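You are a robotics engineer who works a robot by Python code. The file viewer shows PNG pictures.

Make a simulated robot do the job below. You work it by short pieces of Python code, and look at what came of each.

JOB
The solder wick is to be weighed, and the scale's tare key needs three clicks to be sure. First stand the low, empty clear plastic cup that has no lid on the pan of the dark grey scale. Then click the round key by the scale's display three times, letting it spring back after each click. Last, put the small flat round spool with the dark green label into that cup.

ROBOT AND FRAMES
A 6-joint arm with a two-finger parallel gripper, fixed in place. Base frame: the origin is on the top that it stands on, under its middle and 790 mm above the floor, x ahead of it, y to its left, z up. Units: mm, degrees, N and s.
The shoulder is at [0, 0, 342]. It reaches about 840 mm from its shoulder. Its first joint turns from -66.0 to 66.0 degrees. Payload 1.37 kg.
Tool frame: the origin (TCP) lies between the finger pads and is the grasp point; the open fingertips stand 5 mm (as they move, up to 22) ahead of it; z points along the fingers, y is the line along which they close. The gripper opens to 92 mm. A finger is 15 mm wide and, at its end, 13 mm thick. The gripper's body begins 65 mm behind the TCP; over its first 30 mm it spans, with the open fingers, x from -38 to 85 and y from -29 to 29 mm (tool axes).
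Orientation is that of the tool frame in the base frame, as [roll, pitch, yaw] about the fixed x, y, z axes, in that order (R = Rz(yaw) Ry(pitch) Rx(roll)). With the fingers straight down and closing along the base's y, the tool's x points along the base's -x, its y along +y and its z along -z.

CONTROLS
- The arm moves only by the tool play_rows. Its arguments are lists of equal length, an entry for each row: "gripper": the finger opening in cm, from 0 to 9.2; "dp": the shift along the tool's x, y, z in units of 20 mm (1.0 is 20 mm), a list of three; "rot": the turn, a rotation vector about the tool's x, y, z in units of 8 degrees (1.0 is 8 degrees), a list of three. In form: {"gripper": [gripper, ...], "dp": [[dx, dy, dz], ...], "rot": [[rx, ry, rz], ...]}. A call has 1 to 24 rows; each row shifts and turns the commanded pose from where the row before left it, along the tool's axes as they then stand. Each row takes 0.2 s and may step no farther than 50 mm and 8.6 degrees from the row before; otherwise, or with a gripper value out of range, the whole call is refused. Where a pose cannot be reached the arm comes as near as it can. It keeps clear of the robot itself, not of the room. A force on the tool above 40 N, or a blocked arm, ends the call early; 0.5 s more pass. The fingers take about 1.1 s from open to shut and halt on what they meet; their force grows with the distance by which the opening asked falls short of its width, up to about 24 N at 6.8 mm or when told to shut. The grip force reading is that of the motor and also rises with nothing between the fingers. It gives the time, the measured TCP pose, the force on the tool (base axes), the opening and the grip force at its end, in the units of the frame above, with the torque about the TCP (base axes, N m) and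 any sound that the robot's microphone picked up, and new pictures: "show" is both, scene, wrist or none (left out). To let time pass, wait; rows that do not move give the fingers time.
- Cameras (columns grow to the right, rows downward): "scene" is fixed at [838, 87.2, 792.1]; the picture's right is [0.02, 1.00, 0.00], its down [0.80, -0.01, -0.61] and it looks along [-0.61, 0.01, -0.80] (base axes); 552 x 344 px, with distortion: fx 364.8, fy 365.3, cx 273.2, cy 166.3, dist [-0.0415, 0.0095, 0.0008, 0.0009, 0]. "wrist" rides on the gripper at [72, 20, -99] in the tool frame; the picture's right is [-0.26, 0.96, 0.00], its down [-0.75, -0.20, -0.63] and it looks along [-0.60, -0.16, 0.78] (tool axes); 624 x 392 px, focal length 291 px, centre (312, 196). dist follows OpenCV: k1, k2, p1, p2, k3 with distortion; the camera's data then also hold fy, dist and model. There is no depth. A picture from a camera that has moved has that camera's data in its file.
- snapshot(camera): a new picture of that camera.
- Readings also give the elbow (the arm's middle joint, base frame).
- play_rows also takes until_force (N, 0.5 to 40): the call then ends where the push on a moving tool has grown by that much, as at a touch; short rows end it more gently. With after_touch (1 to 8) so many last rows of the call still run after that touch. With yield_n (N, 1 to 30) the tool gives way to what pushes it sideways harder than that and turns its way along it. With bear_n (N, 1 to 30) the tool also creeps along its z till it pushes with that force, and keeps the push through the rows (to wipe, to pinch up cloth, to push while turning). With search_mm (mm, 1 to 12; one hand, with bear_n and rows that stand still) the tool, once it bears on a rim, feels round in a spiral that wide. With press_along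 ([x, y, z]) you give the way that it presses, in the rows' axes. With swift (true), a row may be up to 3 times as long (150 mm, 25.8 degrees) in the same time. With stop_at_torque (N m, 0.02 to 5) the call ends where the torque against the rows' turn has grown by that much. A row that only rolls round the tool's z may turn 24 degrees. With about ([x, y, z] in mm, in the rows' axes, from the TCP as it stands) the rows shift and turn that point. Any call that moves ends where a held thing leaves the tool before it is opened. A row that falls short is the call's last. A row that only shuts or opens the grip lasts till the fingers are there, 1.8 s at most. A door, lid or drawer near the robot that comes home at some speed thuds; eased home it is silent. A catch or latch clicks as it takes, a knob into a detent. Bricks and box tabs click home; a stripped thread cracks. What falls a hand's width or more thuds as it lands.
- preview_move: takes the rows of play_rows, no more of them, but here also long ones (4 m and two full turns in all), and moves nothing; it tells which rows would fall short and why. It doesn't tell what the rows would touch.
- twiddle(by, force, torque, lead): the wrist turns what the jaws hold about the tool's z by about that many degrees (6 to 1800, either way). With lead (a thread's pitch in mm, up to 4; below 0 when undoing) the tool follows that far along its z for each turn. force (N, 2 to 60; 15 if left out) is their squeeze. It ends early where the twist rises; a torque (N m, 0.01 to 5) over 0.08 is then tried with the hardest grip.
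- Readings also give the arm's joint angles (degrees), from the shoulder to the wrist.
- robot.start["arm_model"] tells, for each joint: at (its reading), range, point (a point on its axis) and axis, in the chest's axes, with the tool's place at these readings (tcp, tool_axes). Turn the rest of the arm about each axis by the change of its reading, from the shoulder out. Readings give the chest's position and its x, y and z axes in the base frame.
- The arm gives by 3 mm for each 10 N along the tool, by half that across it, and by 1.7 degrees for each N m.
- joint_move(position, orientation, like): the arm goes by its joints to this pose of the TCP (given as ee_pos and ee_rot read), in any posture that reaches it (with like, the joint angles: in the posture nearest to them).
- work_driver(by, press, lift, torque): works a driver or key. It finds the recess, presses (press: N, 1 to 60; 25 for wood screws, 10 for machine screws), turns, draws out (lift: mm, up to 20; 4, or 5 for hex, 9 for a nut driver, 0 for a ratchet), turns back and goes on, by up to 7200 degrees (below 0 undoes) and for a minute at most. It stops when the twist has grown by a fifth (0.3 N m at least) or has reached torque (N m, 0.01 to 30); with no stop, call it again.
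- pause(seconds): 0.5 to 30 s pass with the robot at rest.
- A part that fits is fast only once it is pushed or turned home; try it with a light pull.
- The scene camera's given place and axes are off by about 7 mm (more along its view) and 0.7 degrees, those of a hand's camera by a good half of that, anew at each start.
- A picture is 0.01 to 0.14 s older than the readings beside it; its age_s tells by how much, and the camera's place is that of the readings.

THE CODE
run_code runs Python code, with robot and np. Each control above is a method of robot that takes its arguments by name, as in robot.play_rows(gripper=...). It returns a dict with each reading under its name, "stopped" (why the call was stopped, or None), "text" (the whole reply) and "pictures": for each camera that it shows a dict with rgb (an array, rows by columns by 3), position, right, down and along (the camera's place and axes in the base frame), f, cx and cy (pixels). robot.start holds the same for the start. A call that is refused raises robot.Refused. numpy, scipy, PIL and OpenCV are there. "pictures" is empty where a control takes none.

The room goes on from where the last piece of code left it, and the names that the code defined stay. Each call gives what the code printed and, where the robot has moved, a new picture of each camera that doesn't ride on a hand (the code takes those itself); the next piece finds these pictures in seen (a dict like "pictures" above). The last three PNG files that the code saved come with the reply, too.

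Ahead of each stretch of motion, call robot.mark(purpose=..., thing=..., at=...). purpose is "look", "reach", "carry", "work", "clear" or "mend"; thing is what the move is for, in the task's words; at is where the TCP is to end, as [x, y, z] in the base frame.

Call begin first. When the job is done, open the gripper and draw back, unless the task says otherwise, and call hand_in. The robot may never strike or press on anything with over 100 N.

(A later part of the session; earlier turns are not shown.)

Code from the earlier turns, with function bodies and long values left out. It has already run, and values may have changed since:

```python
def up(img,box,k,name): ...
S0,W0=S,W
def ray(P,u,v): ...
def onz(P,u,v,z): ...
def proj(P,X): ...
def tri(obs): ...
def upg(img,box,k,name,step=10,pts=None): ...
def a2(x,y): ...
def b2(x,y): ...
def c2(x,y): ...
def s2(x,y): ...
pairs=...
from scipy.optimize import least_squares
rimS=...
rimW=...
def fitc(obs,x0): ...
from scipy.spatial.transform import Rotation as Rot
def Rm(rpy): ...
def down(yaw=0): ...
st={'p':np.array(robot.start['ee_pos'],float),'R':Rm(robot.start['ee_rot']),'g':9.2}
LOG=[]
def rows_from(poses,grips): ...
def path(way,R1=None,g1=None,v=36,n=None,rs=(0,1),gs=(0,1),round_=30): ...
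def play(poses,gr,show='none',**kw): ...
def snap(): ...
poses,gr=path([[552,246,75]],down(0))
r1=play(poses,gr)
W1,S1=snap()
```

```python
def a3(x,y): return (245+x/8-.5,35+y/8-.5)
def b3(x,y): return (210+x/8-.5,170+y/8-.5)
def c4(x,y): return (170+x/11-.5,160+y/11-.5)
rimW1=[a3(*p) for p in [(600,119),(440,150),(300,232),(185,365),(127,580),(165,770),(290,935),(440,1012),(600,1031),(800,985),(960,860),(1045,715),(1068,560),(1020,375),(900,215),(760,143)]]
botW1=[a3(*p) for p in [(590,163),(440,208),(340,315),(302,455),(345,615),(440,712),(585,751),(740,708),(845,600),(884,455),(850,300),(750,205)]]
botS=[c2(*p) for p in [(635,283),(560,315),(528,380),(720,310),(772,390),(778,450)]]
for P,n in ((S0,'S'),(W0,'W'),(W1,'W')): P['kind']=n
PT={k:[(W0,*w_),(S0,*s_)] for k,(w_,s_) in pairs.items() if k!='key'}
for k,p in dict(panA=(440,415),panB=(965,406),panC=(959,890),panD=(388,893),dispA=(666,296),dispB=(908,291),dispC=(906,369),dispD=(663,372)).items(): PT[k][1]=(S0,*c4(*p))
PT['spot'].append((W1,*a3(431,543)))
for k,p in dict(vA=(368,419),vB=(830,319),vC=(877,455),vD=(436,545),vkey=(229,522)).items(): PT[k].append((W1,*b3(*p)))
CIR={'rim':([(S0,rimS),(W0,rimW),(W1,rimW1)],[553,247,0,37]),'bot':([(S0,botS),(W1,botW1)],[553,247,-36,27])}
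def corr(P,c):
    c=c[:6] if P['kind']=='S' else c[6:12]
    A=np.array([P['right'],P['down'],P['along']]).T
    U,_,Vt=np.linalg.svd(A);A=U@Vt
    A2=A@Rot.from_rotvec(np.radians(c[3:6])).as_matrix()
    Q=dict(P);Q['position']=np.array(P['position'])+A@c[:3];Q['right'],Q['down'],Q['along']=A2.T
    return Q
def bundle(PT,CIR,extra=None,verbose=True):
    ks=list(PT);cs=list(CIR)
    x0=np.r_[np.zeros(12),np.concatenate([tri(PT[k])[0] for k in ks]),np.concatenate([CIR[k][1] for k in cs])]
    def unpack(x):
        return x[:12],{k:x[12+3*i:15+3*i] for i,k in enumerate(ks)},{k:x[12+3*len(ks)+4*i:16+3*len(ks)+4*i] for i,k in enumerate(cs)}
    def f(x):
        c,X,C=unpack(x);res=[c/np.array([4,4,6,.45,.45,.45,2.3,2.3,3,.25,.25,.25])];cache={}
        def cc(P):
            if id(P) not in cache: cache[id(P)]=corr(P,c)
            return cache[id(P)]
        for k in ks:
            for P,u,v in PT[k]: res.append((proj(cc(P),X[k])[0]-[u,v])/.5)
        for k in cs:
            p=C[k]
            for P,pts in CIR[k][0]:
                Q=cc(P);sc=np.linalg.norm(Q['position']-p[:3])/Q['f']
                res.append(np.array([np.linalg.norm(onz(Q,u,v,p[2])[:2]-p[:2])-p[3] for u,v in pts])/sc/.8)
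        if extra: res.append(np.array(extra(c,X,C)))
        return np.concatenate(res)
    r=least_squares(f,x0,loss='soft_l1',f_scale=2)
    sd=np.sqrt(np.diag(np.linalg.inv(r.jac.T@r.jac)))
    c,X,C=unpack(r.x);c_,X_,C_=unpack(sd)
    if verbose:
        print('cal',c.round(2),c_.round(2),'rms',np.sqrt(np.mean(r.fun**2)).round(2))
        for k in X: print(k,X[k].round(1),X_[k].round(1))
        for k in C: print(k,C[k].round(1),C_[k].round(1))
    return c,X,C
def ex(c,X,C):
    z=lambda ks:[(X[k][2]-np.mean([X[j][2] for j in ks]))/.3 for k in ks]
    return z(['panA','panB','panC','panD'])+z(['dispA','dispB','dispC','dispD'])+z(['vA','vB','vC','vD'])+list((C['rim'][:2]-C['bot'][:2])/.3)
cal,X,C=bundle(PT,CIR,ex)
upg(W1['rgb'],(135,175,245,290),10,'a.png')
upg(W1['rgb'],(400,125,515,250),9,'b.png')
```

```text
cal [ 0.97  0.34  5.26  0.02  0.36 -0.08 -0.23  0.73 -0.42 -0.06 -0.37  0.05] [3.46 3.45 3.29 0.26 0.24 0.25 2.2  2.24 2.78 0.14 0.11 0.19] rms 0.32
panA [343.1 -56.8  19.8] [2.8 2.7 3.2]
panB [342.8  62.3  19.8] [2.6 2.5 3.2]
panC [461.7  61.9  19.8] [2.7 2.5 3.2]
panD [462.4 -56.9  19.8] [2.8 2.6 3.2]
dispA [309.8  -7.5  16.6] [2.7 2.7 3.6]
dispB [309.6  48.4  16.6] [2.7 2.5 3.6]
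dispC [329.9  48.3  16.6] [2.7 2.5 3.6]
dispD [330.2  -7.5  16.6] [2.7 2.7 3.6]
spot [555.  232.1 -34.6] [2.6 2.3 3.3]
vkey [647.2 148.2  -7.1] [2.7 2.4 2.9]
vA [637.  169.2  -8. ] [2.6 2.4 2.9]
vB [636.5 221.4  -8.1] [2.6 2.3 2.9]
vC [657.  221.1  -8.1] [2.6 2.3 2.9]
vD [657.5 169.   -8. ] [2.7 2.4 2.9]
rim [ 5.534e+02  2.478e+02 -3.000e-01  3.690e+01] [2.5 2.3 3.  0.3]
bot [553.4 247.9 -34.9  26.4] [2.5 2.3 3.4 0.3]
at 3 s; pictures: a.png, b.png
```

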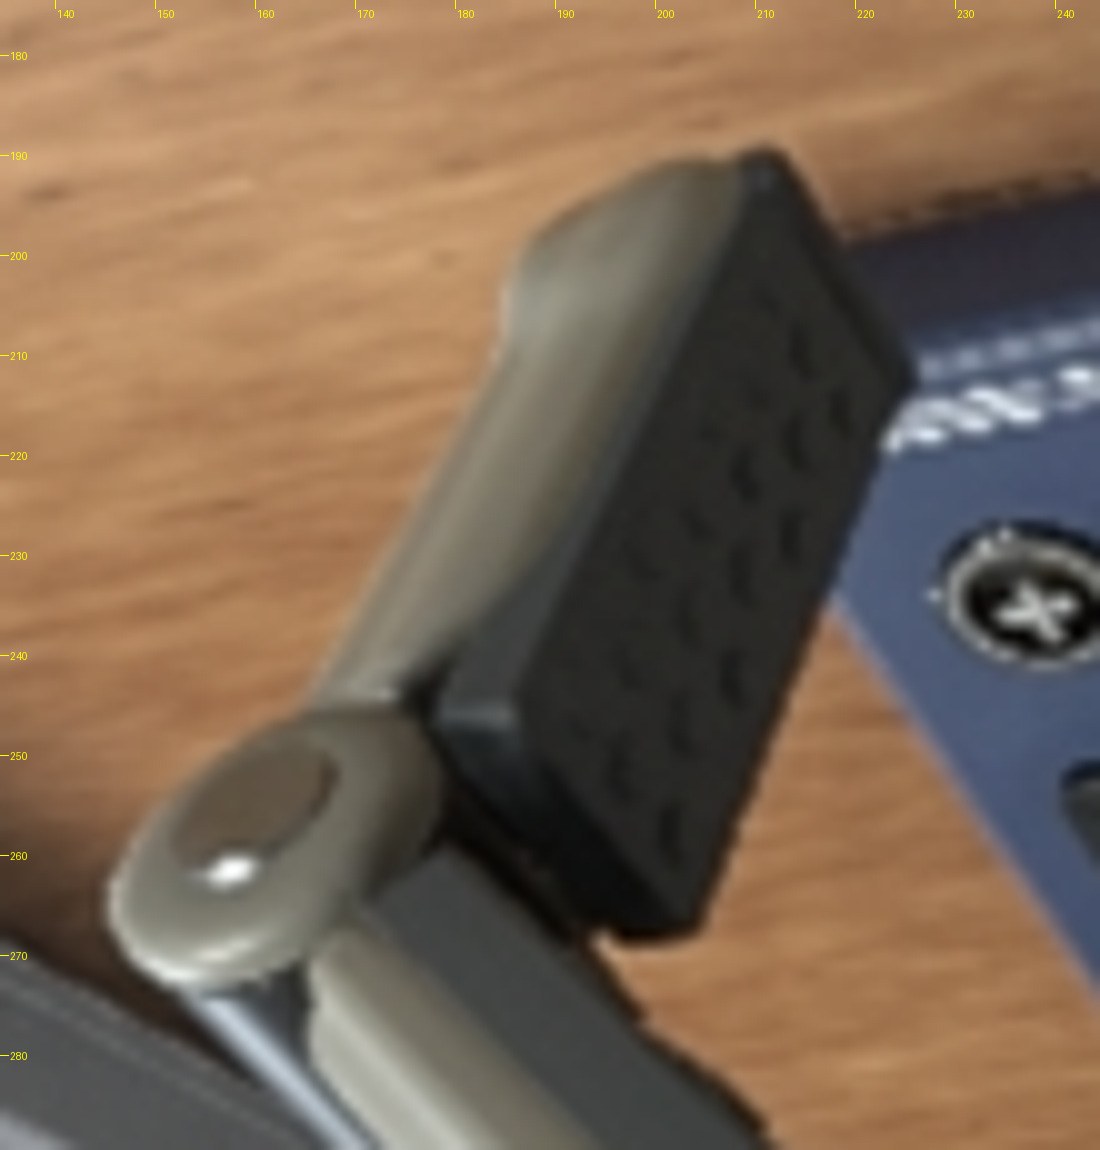

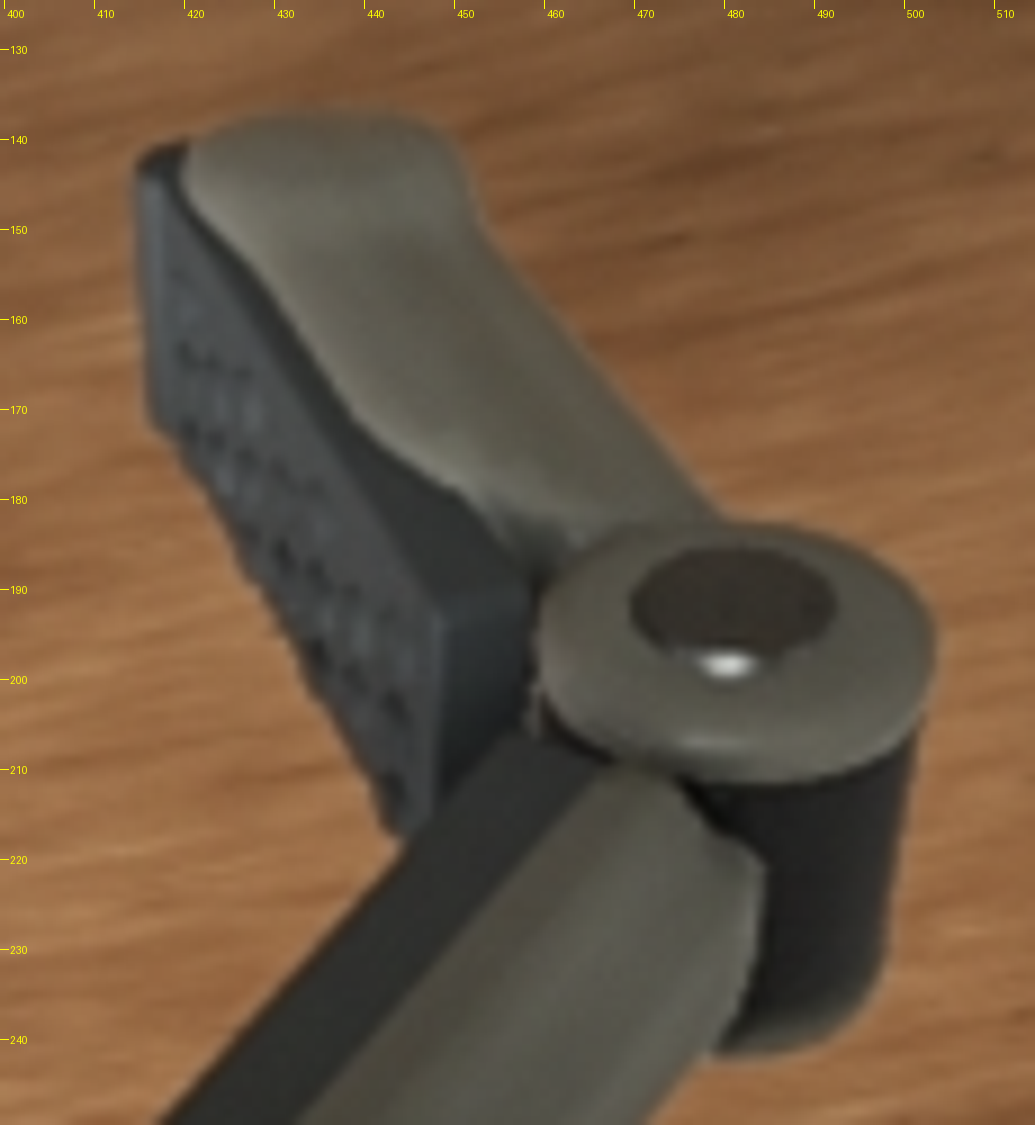

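```python
def toolcam(P,r):
    R=Rm(r['ee_rot']);Q=dict(P);Q['position']=R.inv().apply(P['position']-np.array(r['ee_pos']))
    for k in('right','down','along'):Q[k]=R.inv().apply(P[k])
    return Q
WT=toolcam(W1,r1);print({k:np.round(v,3) for k,v in WT.items() if k in('position','right','down','along')})
print({k:np.round(v,3) for k,v in toolcam(W0,robot.start).items() if k in('position','right','down','along')})
al=lambda x,y:(135+x/10-.5,175+y/10-.5); ar=lambda x,y:(400+x/9-.5,125+y/9-.5)
FP={'Ltn':al(778,148),'Ltf':al(922,380),'Lbn':al(515,715),'Lbf':al(700,935),'Rtn':ar(132,163),'Rtf':ar(146,428),'Rbn':ar(440,618),'Lpin':al(250,800),'Rpin':ar(733,603)}
Q=corr(WT,cal)
for k,(u,v) in FP.items():
    o,r=ray(Q,u,v); y=-46.05 if k[0]=='L' else 46.05
    print(k,(o+r*(y-o[1])/r[1]).round(1),(o+r*((7.5 if k[-1]=='n' else -7.5)-o[0])/r[0]).round(1))
```

```text
{'position': array([  72.65 ,   18.225, -100.279]), 'right': array([-0.262,  0.965, -0.001]), 'down': array([-0.752, -0.205, -0.627]), 'along': array([-0.605, -0.164,  0.779])}
{'position': array([ 71.67 ,  20.8  , -97.475]), 'right': array([-0.262,  0.965, -0.002]), 'down': array([-0.752, -0.205, -0.627]), 'along': array([-0.605, -0.163,  0.779])}
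Ltn [  8.4 -46.    1.1] [  7.5 -47.    2.6]
Ltf [ -6.  -46.    1.2] [ -7.5 -47.3   3.1]
Lbn [  8.9 -46.  -32.3] [  7.5 -47.5 -30.8]
Lbf [ -4.3 -46.  -32.1] [ -7.5 -48.7 -29.2]
Rtn [-4.  46.  21.1] [ 7.5 41.8  2.6]
Rtf [-21.7  46.   21.7] [-7.5 41.8  3.2]
Rbn [  0.9  46.  -23.2] [  7.5  43.4 -30.4]
Lpin [ 17.4 -46.  -43. ] [  7.5 -57.6 -32.5]
Rpin [ 18.9  46.  -44.5] [  7.5  52.  -32.4]
at 3 s; pictures: none, as the robot has not moved
```

```python
robot.mark(purpose='reach',thing='low clear plastic cup',at=[553,248,-5])
poses,gr=path([[553,248,-5]],n=6)
poses+= [poses[-1]]; gr+=[7.2]
r2=play(poses,gr)
W2,S2=snap()
up(W2['rgb'],(0,0,624,392),2,'w.png')
```

```text
clock: 5.3
ee_pos: [554.2, 248.4, -8.0]
ee_rot: [-180.0, -0.1, -180.0]
contact_force: [0.2, -0.5, 0.6]
wrist_torque: [-0.01, 0.02, -0.04]
grip_width: 72.2
grasp_force: 0.1
joint angles: [-24.2, 88.3, 0.0, 36.5, 0.0, 55.3, 24.2]
elbow: [329.8, 147.4, 321.2]
joints allow a turn about the tool's z of: [140.0, -190.0]
chest position: [-0.6, -0.3, 342.9]
chest axes: [[1.0, 0.0, 0.0], [0.0, 1.0, 0.0], [0.0, 0.0, 1.0]]
at 5 s; pictures: scene, w.png
```

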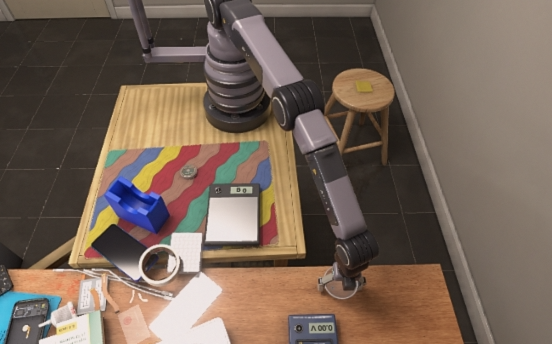

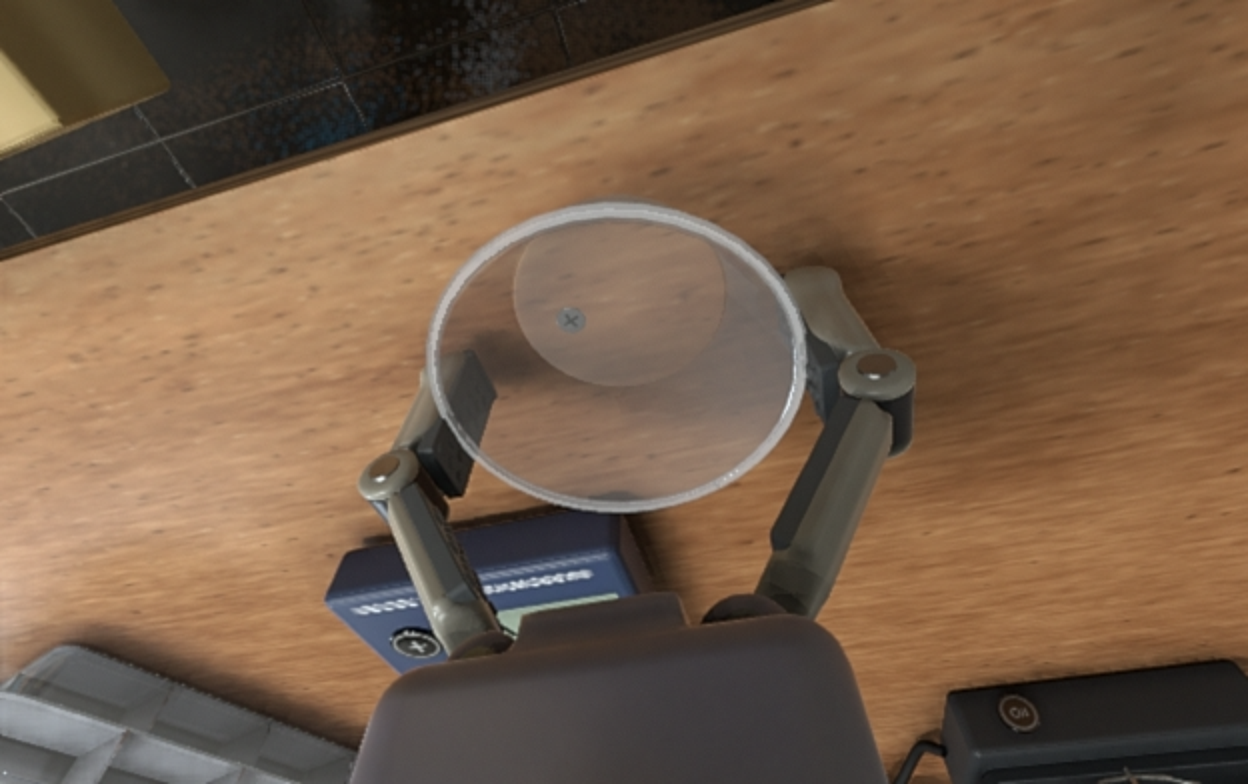

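```python
print({k:v for k,v in W2.items() if k!='rgb'})
upg(W2['rgb'],(170,85,470,285),5,'a.png')
upg(S2['rgb'],(300,230,400,320),11,'c.png')
```

```text
{'position': array([482.1, 268.5,  92.2]), 'right': array([ 2.623e-01,  9.650e-01, -3.000e-04]), 'down': array([ 0.7532, -0.2045,  0.6251]), 'along': array([ 0.6032, -0.1642, -0.7805]), 'f': 291.0, 'cx': 312.0, 'cy': 196.0, 'age_s': 0.026}
at 5 s; pictures: a.png, c.png
```

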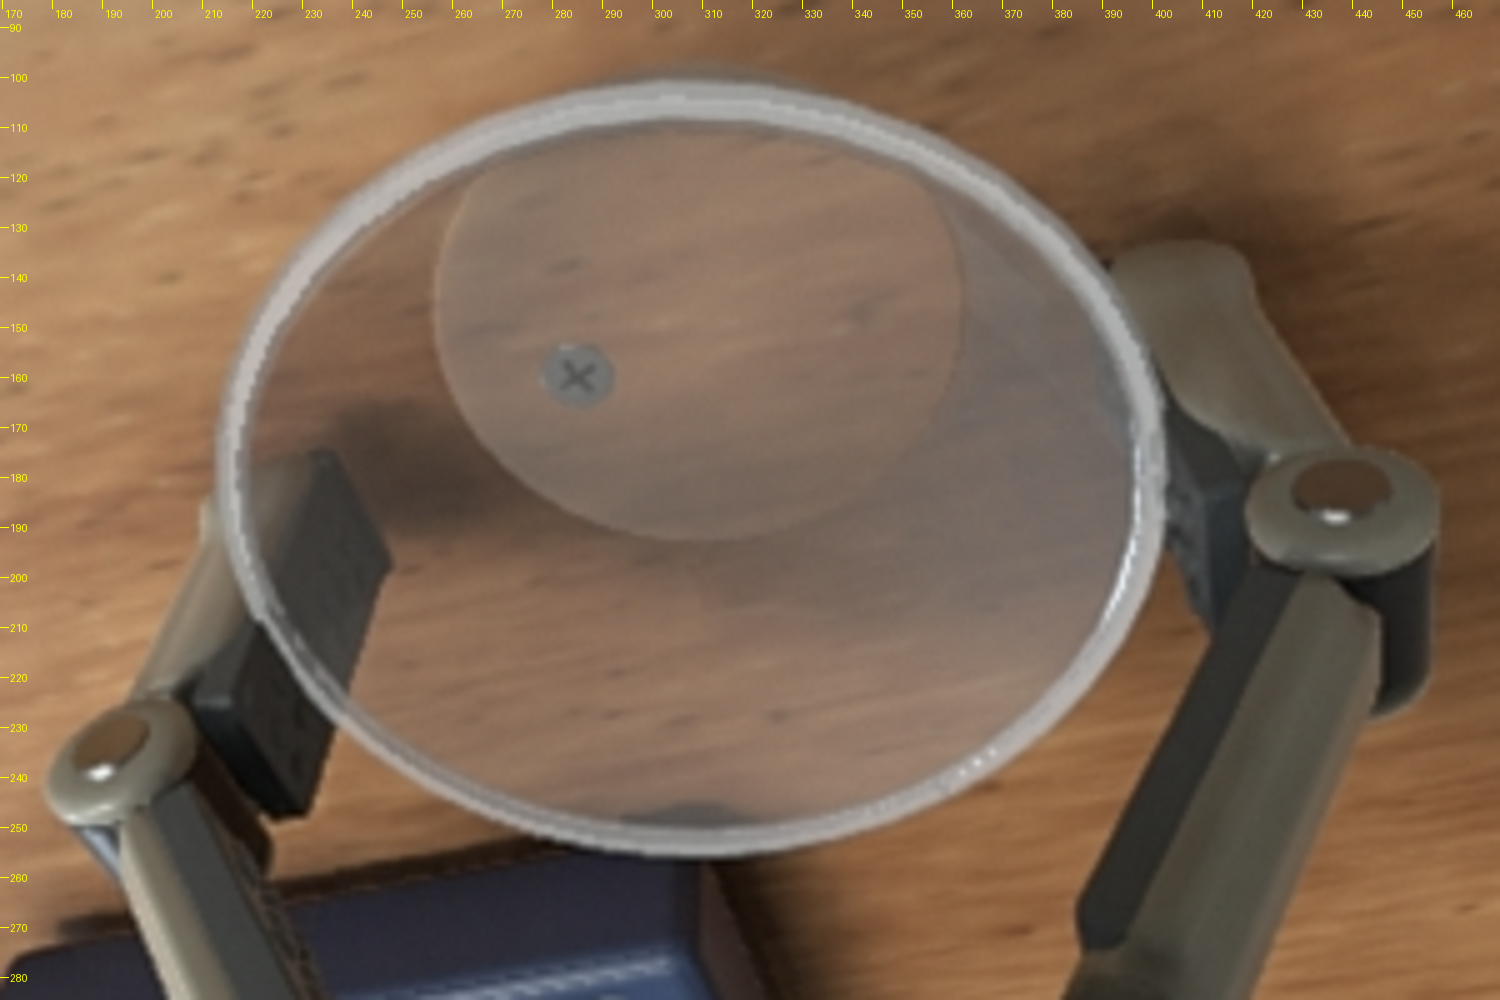

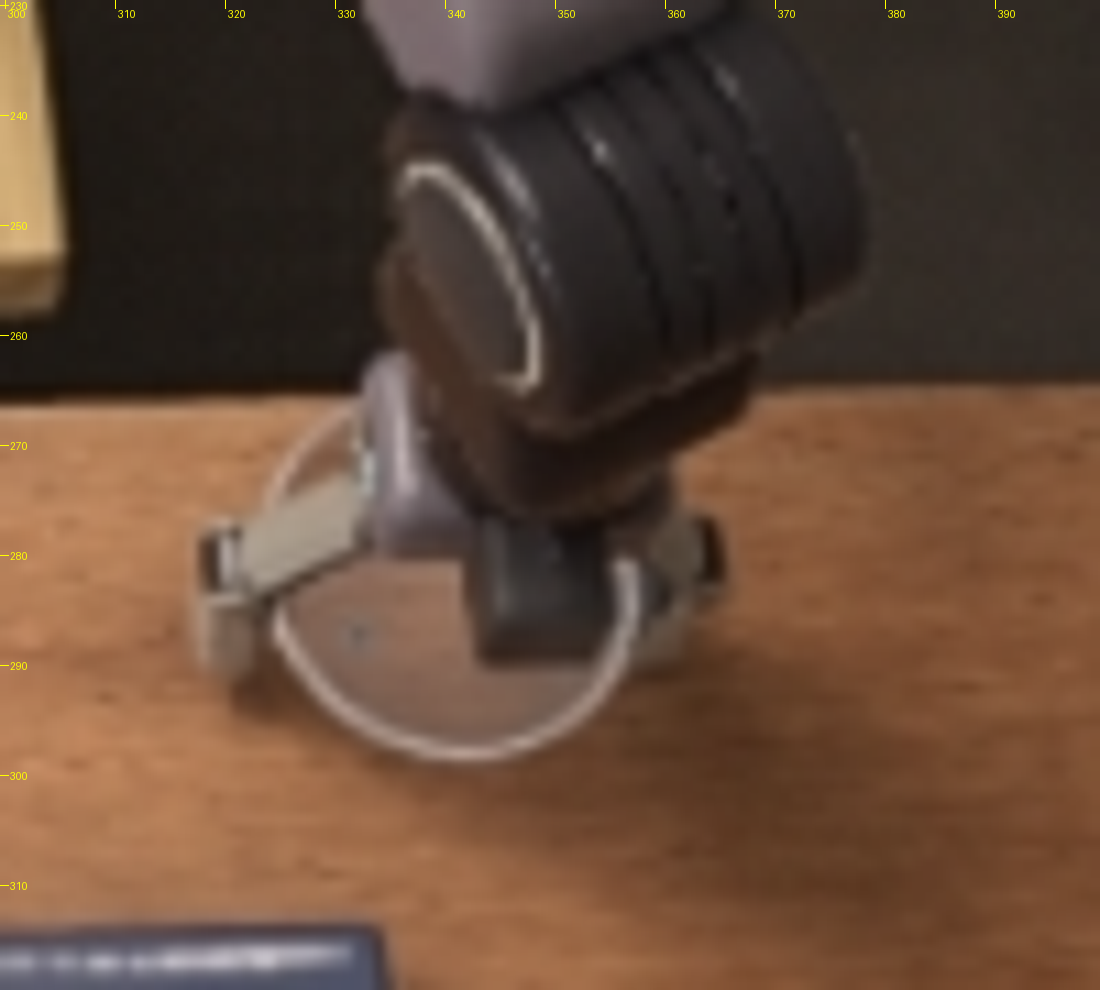

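```python
r3=play([(st['p'],st['R'])],[6.88])
W3,S3=snap()
upg(W3['rgb'],(170,85,470,285),5,'a.png')
```

```text
clock: 5.9
ee_pos: [554.2, 248.4, -7.9]
ee_rot: [-180.0, -0.1, -180.0]
contact_force: [-0.9, -0.1, 0.3]
mean force: [-0.35, 0.14, -0.1]
wrist_torque: [0.01, 0.03, 0.0]
grip_width: 69.6
grasp_force: 1.3
joint angles: [-24.2, 88.3, 0.0, 36.5, 0.0, 55.3, 24.2]
elbow: [329.8, 147.4, 321.2]
joints allow a turn about the tool's z of: [140.0, -190.0]
chest position: [-0.6, -0.3, 342.9]
chest axes: [[1.0, 0.0, 0.0], [0.0, 1.0, 0.0], [0.0, 0.0, 1.0]]
at 6 s; pictures: scene, a.png
```

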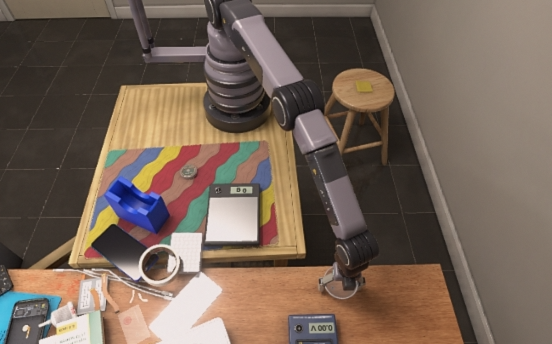

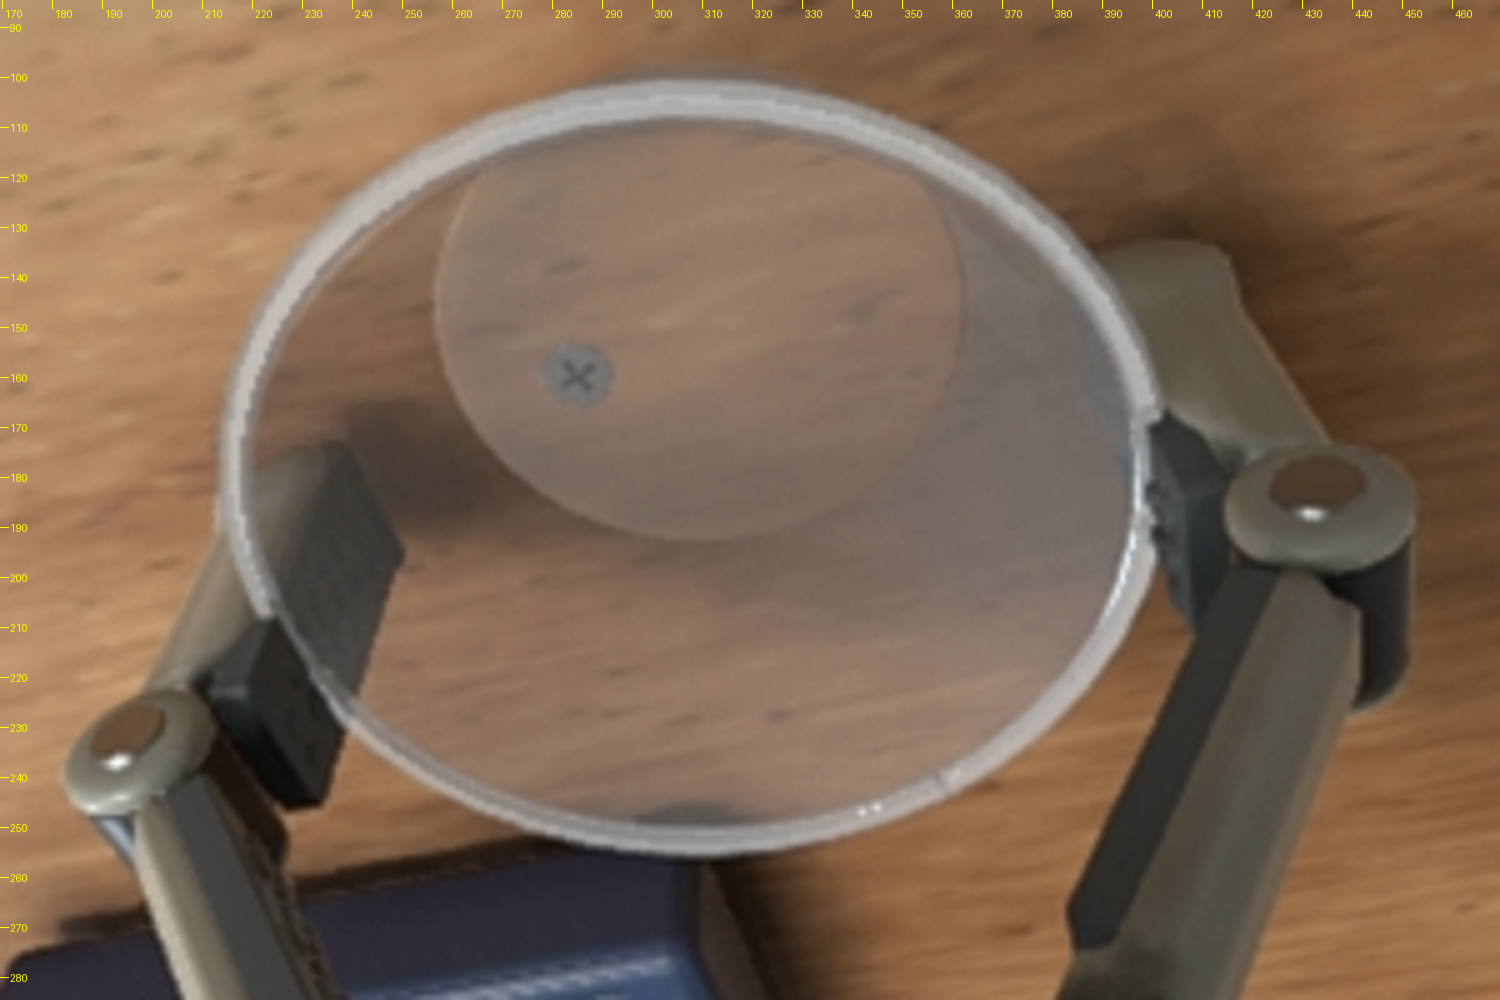

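```python
robot.mark(purpose='carry',thing='low clear plastic cup',at=[402,2,64])
poses,gr=path([[550,243,100],[402,2,100],[402,2,66]],v=34,round_=60)
print(len(poses)); print(np.array([p for p,_ in poses]).round(0))
r4=play(poses,gr)
W4,S4=snap()
up(W4['rgb'],(0,0,624,392),2,'w.png')
upg(S4['rgb'],(170,160,300,260),9,'c.png')
print({k:v for k,v in W4.items() if k!='rgb'})
```

```text
16
[[553. 248.  -1.]
 [553. 247.  11.]
 [552. 246.  32.]
 [551. 244.  60.]
 [542. 230.  88.]
 [526. 204.  99.]
 [509. 176. 100.]
 [492. 149. 100.]
 [475. 121. 100.]
 [458.  93. 100.]
 [441.  65. 100.]
 [424.  37.  99.]
 [409.  13.  95.]
 [402.   2.  82.]
 [402.   2.  70.]
 [402.   2.  66.]]
clock: 9.4
ee_pos: [403.8, 2.6, 65.6]
ee_rot: [-180.0, -0.1, -180.0]
contact_force: [-0.2, 0.0, 0.2]
wrist_torque: [0.02, 0.01, -0.01]
grip_width: 69.6
grasp_force: 1.1
joint angles: [-0.4, 54.2, 0.0, 112.5, -0.1, 13.4, 0.5]
elbow: [307.8, 0.3, 530.0]
joints allow a turn about the tool's z of: [170.0, -170.0]
chest position: [-0.6, -0.3, 342.9]
chest axes: [[1.0, 0.0, 0.0], [0.0, 1.0, 0.0], [0.0, 0.0, 1.0]]
{'position': array([331.7,  22.6, 165.8]), 'right': array([0.2618, 0.9652, 0.    ]), 'down': array([ 0.7544, -0.2046,  0.6236]), 'along': array([ 0.6019, -0.1633, -0.7817]), 'f': 291.0, 'cx': 312.0, 'cy': 196.0, 'age_s': 0.051}
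at 9 s; pictures: scene, w.png, c.png
```

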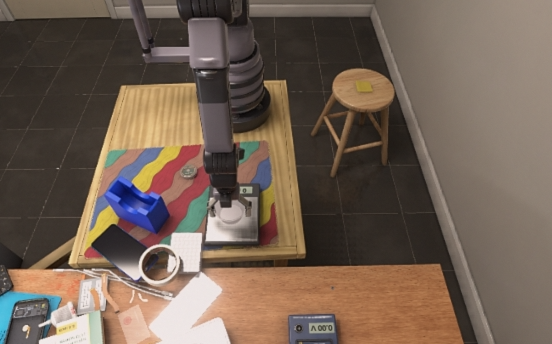

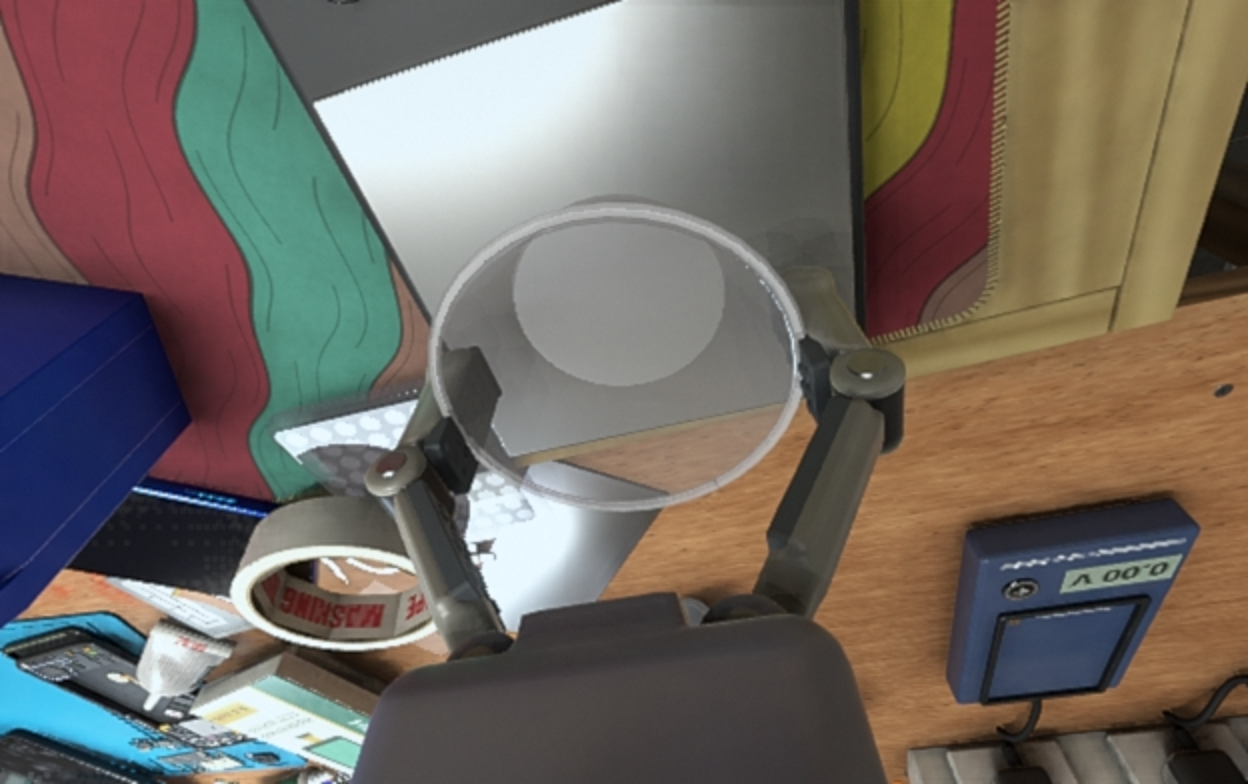

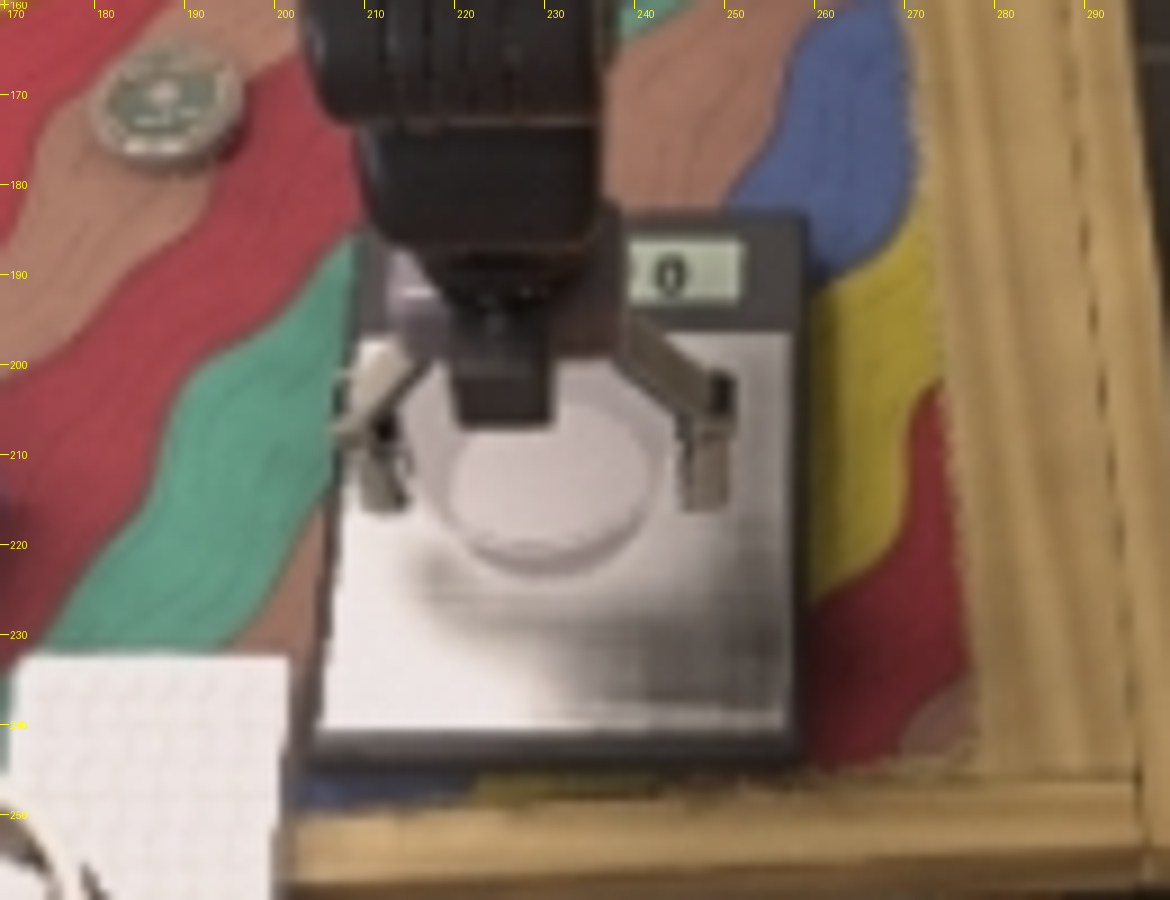

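```python
W2['kind']=W4['kind']='W'
h=lambda x,y:(x/2-.5,y/2-.5)
PT['spot']+= [(W2,170+578/5-.5,85+376/5-.5),(W4,*h(1223.5,389.5))]
PT['panA'].append((W4,*h(314,103)));PT['panD'].append((W4,*h(510,456)))
PT['vkey']+=[(W4,*h(1021,589)),(W2,*h(415,645))]
def ex2(c,X,C):
    Q=corr(WN,c);res=ex(c,X,C)
    for k,p in dict(Ltn=(7.2,-46,4.7),Ltf=(-7.2,-46,4.7),Rtn=(7.2,46,4.7),Rtf=(-7.2,46,4.7)).items():
        res+=list((proj(Q,p)[0]-FP[k])/2.5)
    return res
WN=dict(WT);WN['position']=np.array([72,20,-99.])
cal,X,C=bundle(PT,CIR,ex2)
upg(W4['rgb'],(130,0,290,250),5,'a.png',pts=np.r_[proj(corr(W4,cal),[X['panA'],X['panD']])])
```

```text
cal [ 1.21 -0.94  5.91  0.15  0.46 -0.12  0.43  0.17 -3.83  0.03 -0.34  0.16] [3.38 3.4  2.1  0.23 0.21 0.2  0.58 0.58 1.47 0.06 0.07 0.07] rms 0.39
panA [340.6 -54.8  21.5] [1.  0.9 1.7]
panB [340.   64.2  21.5] [1.1 0.9 1.7]
panC [459.   63.7  21.4] [1.2 0.9 1.7]
panD [459.4 -55.2  21.5] [1.3 0.9 1.7]
dispA [306.9  -5.6  18.3] [1.1 1.1 2.4]
dispB [306.7  50.3  18.3] [1.1 1.  2.4]
dispC [327.   50.3  18.3] [1.1 1.  2.4]
dispD [327.3  -5.6  18.3] [1.1 1.1 2.4]
spot [552.4 234.3 -33.1] [1.  0.6 1.4]
vkey [644.  149.9  -5.1] [1.1 0.7 1.3]
vA [634.2 170.8  -5.8] [1.2 0.8 1.5]
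vB [633.8 223.   -5.8] [1.2 0.7 1.5]
vC [654.2 222.6  -5.8] [1.2 0.7 1.5]
vD [654.6 170.6  -5.8] [1.2 0.8 1.5]
rim [550.7 249.5   2.2  36.8] [1.  0.6 1.6 0.2]
bot [550.8 249.5 -32.5  26.4] [1.1 0.6 2.  0.3]
at 9 s; pictures: a.png
```

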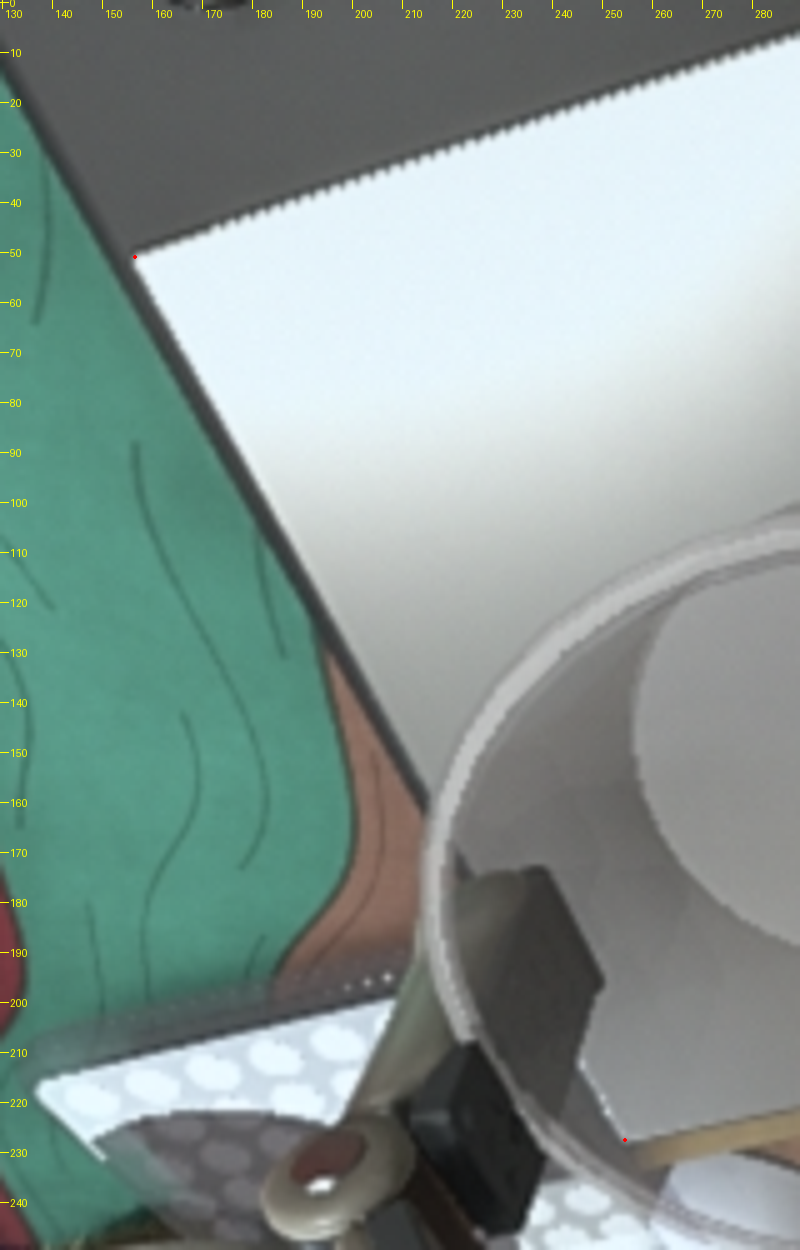

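```python
robot.mark(purpose='carry',thing='low clear plastic cup',at=[402,3,46.5])
poses,gr=path([[402,3,46.5]],n=5)
r5=play(poses,gr,until_force=2.0)
W5,S5=snap()
up(W5['rgb'],(0,0,624,392),2,'w.png')
upg(S5['rgb'],(170,160,300,260),9,'c.png')
print(W5['position'])
```

```text
clock: 10.8
ee_pos: [402.7, 3.9, 45.7]
ee_rot: [-180.0, -0.1, -180.0]
contact_force: [-0.5, 0.3, 1.4]
wrist_torque: [0.02, 0.01, 0.04]
grip_width: 69.6
grasp_force: 1.6
joint angles: [-0.4, 57.3, 0.0, 111.5, -0.1, 11.3, 0.5]
elbow: [318.3, 1.7, 509.9]
joints allow a turn about the tool's z of: [170.0, -170.0]
chest position: [-0.6, -0.3, 342.9]
chest axes: [[1.0, 0.0, 0.0], [0.0, 1.0, 0.0], [0.0, 0.0, 1.0]]
[330.4  22.8 144.1]
at 11 s; pictures: scene, w.png, c.png
```

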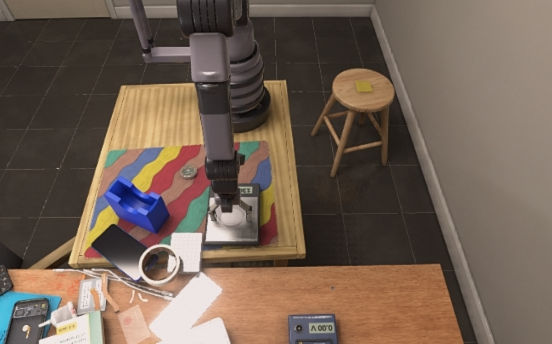

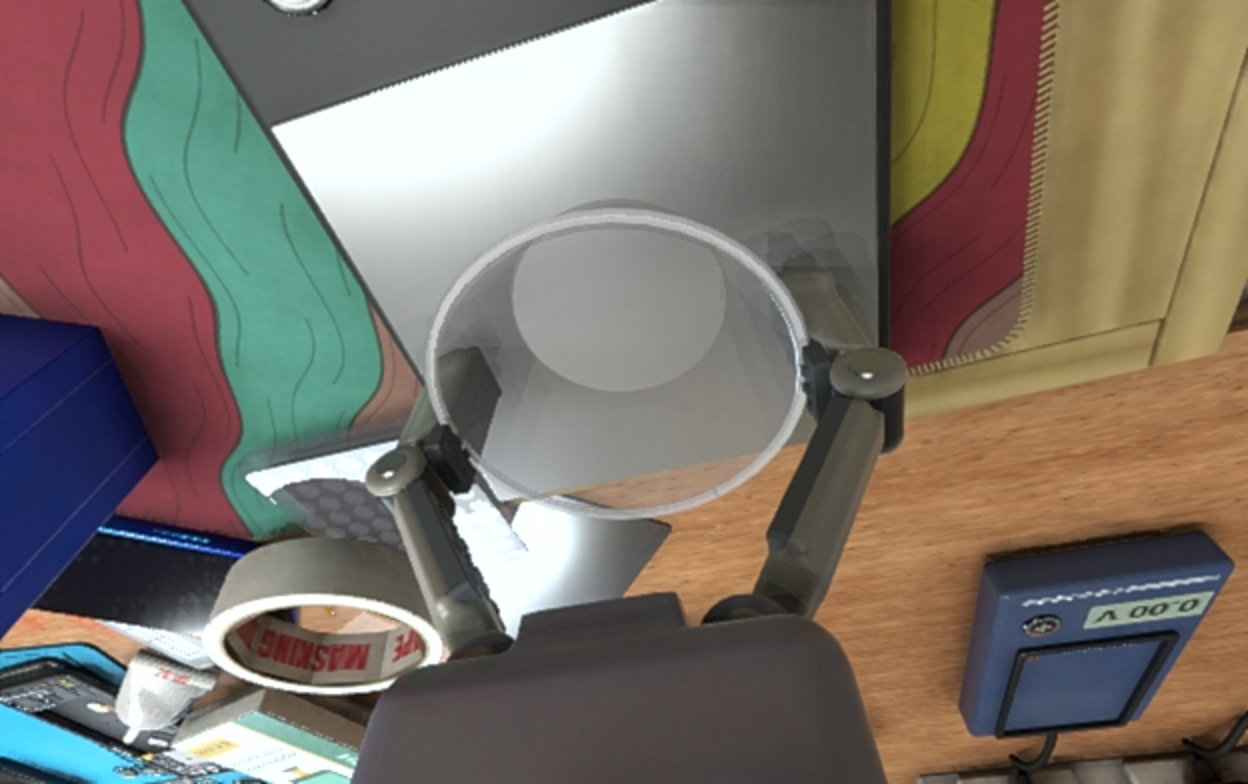

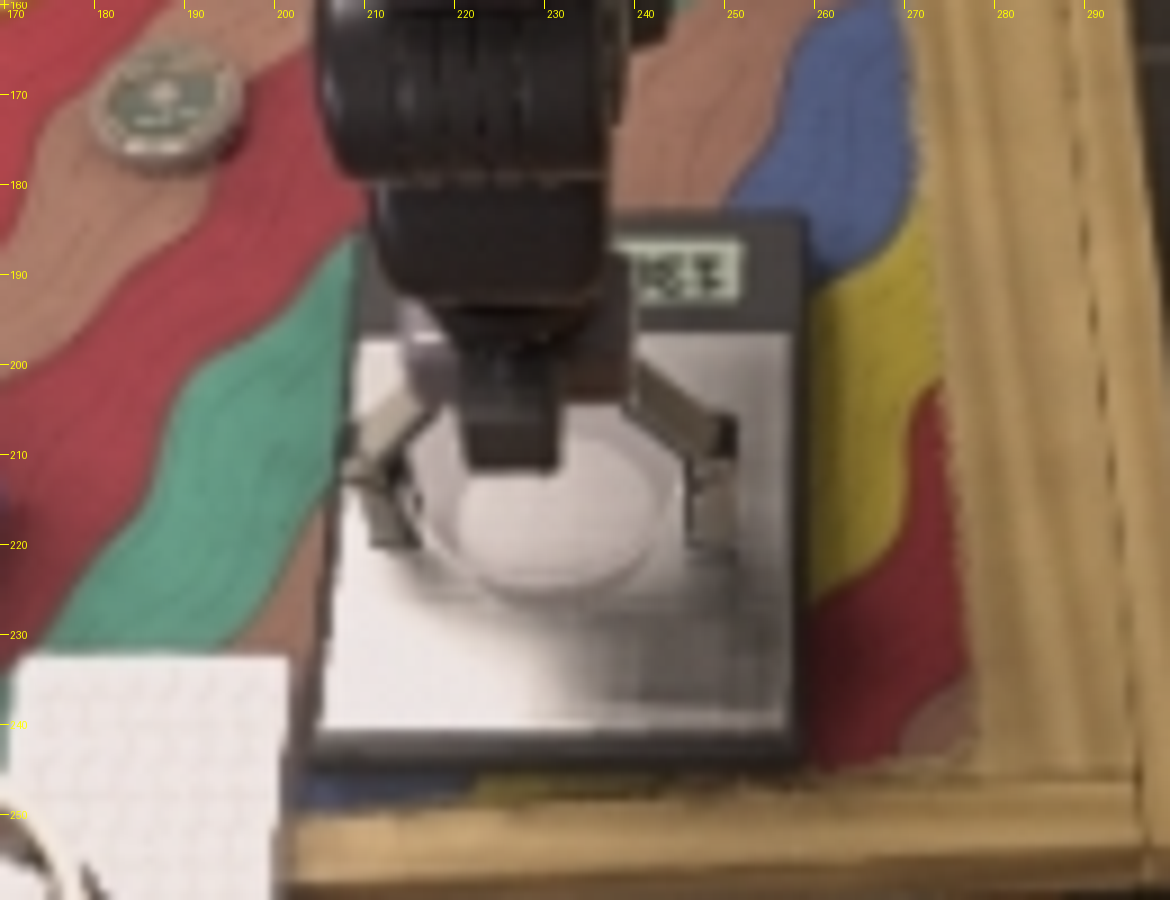

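```python
W5['kind']='W'
PT['key']=[(W0,*a2(592,184)),(S0,*c4(530,333))]
print(tri([(corr(P,cal),u,v) for P,u,v in PT['key']]), onz(corr(W0,cal),*a2(592,184),20), onz(corr(W5,cal),*h(300,14),20))
robot.mark(purpose='clear',thing='low clear plastic cup',at=[402,3,95])
r=play([(st['p'],st['R'])],[8.6])
poses,gr=path([[402,3,102],[315,-39,102],[315,-39,72]],v=26,round_=35)
gr=[8.6 if (p[2]<88 and p[0]>390) else 0 for p,_ in poses]
print([(p.round(0).tolist(),g) for (p,_),g in zip(poses,gr)])
print(robot.preview_move(**rows_from(poses,gr))['text'])
```

```text
(array([316. , -36.6,  17.3]), [0.1, 0.1]) [315.85791719 -35.27290505  20.        ] [324.11949847 -37.6143532   20.        ]
clock: 11.6
ee_pos: [402.6, 3.9, 45.6]
ee_rot: [-180.0, -0.1, -180.0]
contact_force: [-0.3, -0.2, 0.0]
mean force: [-0.01, 0.1, 0.02]
wrist_torque: [0.01, -0.03, 0.0]
grip_width: 85.5
grasp_force: 0.0
joint angles: [-0.4, 57.3, 0.0, 111.5, -0.1, 11.3, 0.5]
elbow: [318.3, 1.7, 509.9]
joints allow a turn about the tool's z of: [170.0, -170.0]
chest position: [-0.6, -0.3, 342.9]
chest axes: [[1.0, 0.0, 0.0], [0.0, 1.0, 0.0], [0.0, 0.0, 1.0]]
[([402.0, 3.0, 52.0], 8.6), ([402.0, 3.0, 68.0], 8.6), ([398.0, 1.0, 91.0], 0), ([379.0, -8.0, 101.0], 0), ([357.0, -19.0, 102.0], 0), ([336.0, -29.0, 101.0], 0), ([317.0, -38.0, 93.0], 0), ([315.0, -39.0, 77.0], 0), ([315.0, -39.0, 72.0], 0)]
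every row is in reach
at 12 s; pictures: scene
```

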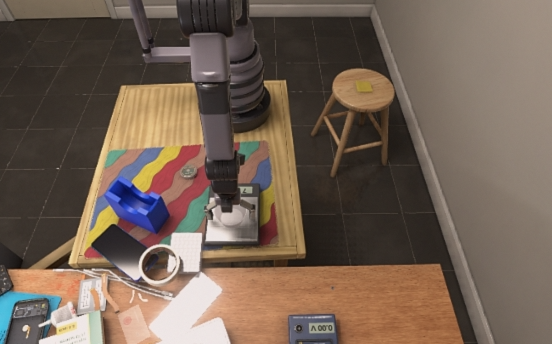

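```python
robot.mark(purpose='reach',thing="round key by the scale's display",at=[315,-37,70])
poses,gr=path([[402,3,104],[315,-37,104],[315,-37,70]],n=10,round_=35)
gr=[8.6 if (p[2]<96 and p[0]>385) else 0 for p,_ in poses]
print([(p.round(0).tolist(),g) for (p,_),g in zip(poses,gr)])
r6=play(poses,gr)
W6,S6=snap();W6['kind']='W'
up(W6['rgb'],(0,0,624,392),2,'w.png')
upg(S6['rgb'],(170,150,300,260),9,'c.png')
print(W6['position'])
```

```text
[([402.0, 3.0, 51.0], 8.6), ([402.0, 3.0, 64.0], 8.6), ([401.0, 2.0, 85.0], 8.6), ([387.0, -4.0, 101.0], 0), ([368.0, -13.0, 104.0], 0), ([347.0, -22.0, 104.0], 0), ([327.0, -31.0, 102.0], 0), ([315.0, -37.0, 88.0], 0), ([315.0, -37.0, 74.0], 0), ([315.0, -37.0, 70.0], 0)]
clock: 13.9
ee_pos: [316.6, -37.2, 69.6]
ee_rot: [179.9, 0.3, 180.0]
contact_force: [-0.4, 0.7, -0.6]
wrist_torque: [0.01, 0.02, -0.03]
grip_width: 0.1
grasp_force: 19.4
joint angles: [6.7, 50.6, 0.0, 131.4, -1.0, -2.2, -5.7]
elbow: [296.0, -38.0, 545.7]
joints allow a turn about the tool's z of: [200.0, -190.0]
chest position: [-0.6, -0.3, 342.9]
chest axes: [[1.0, 0.0, 0.0], [0.0, 1.0, 0.0], [0.0, 0.0, 1.0]]
[244.  -17.5 167.6]
at 14 s; pictures: scene, w.png, c.png
```

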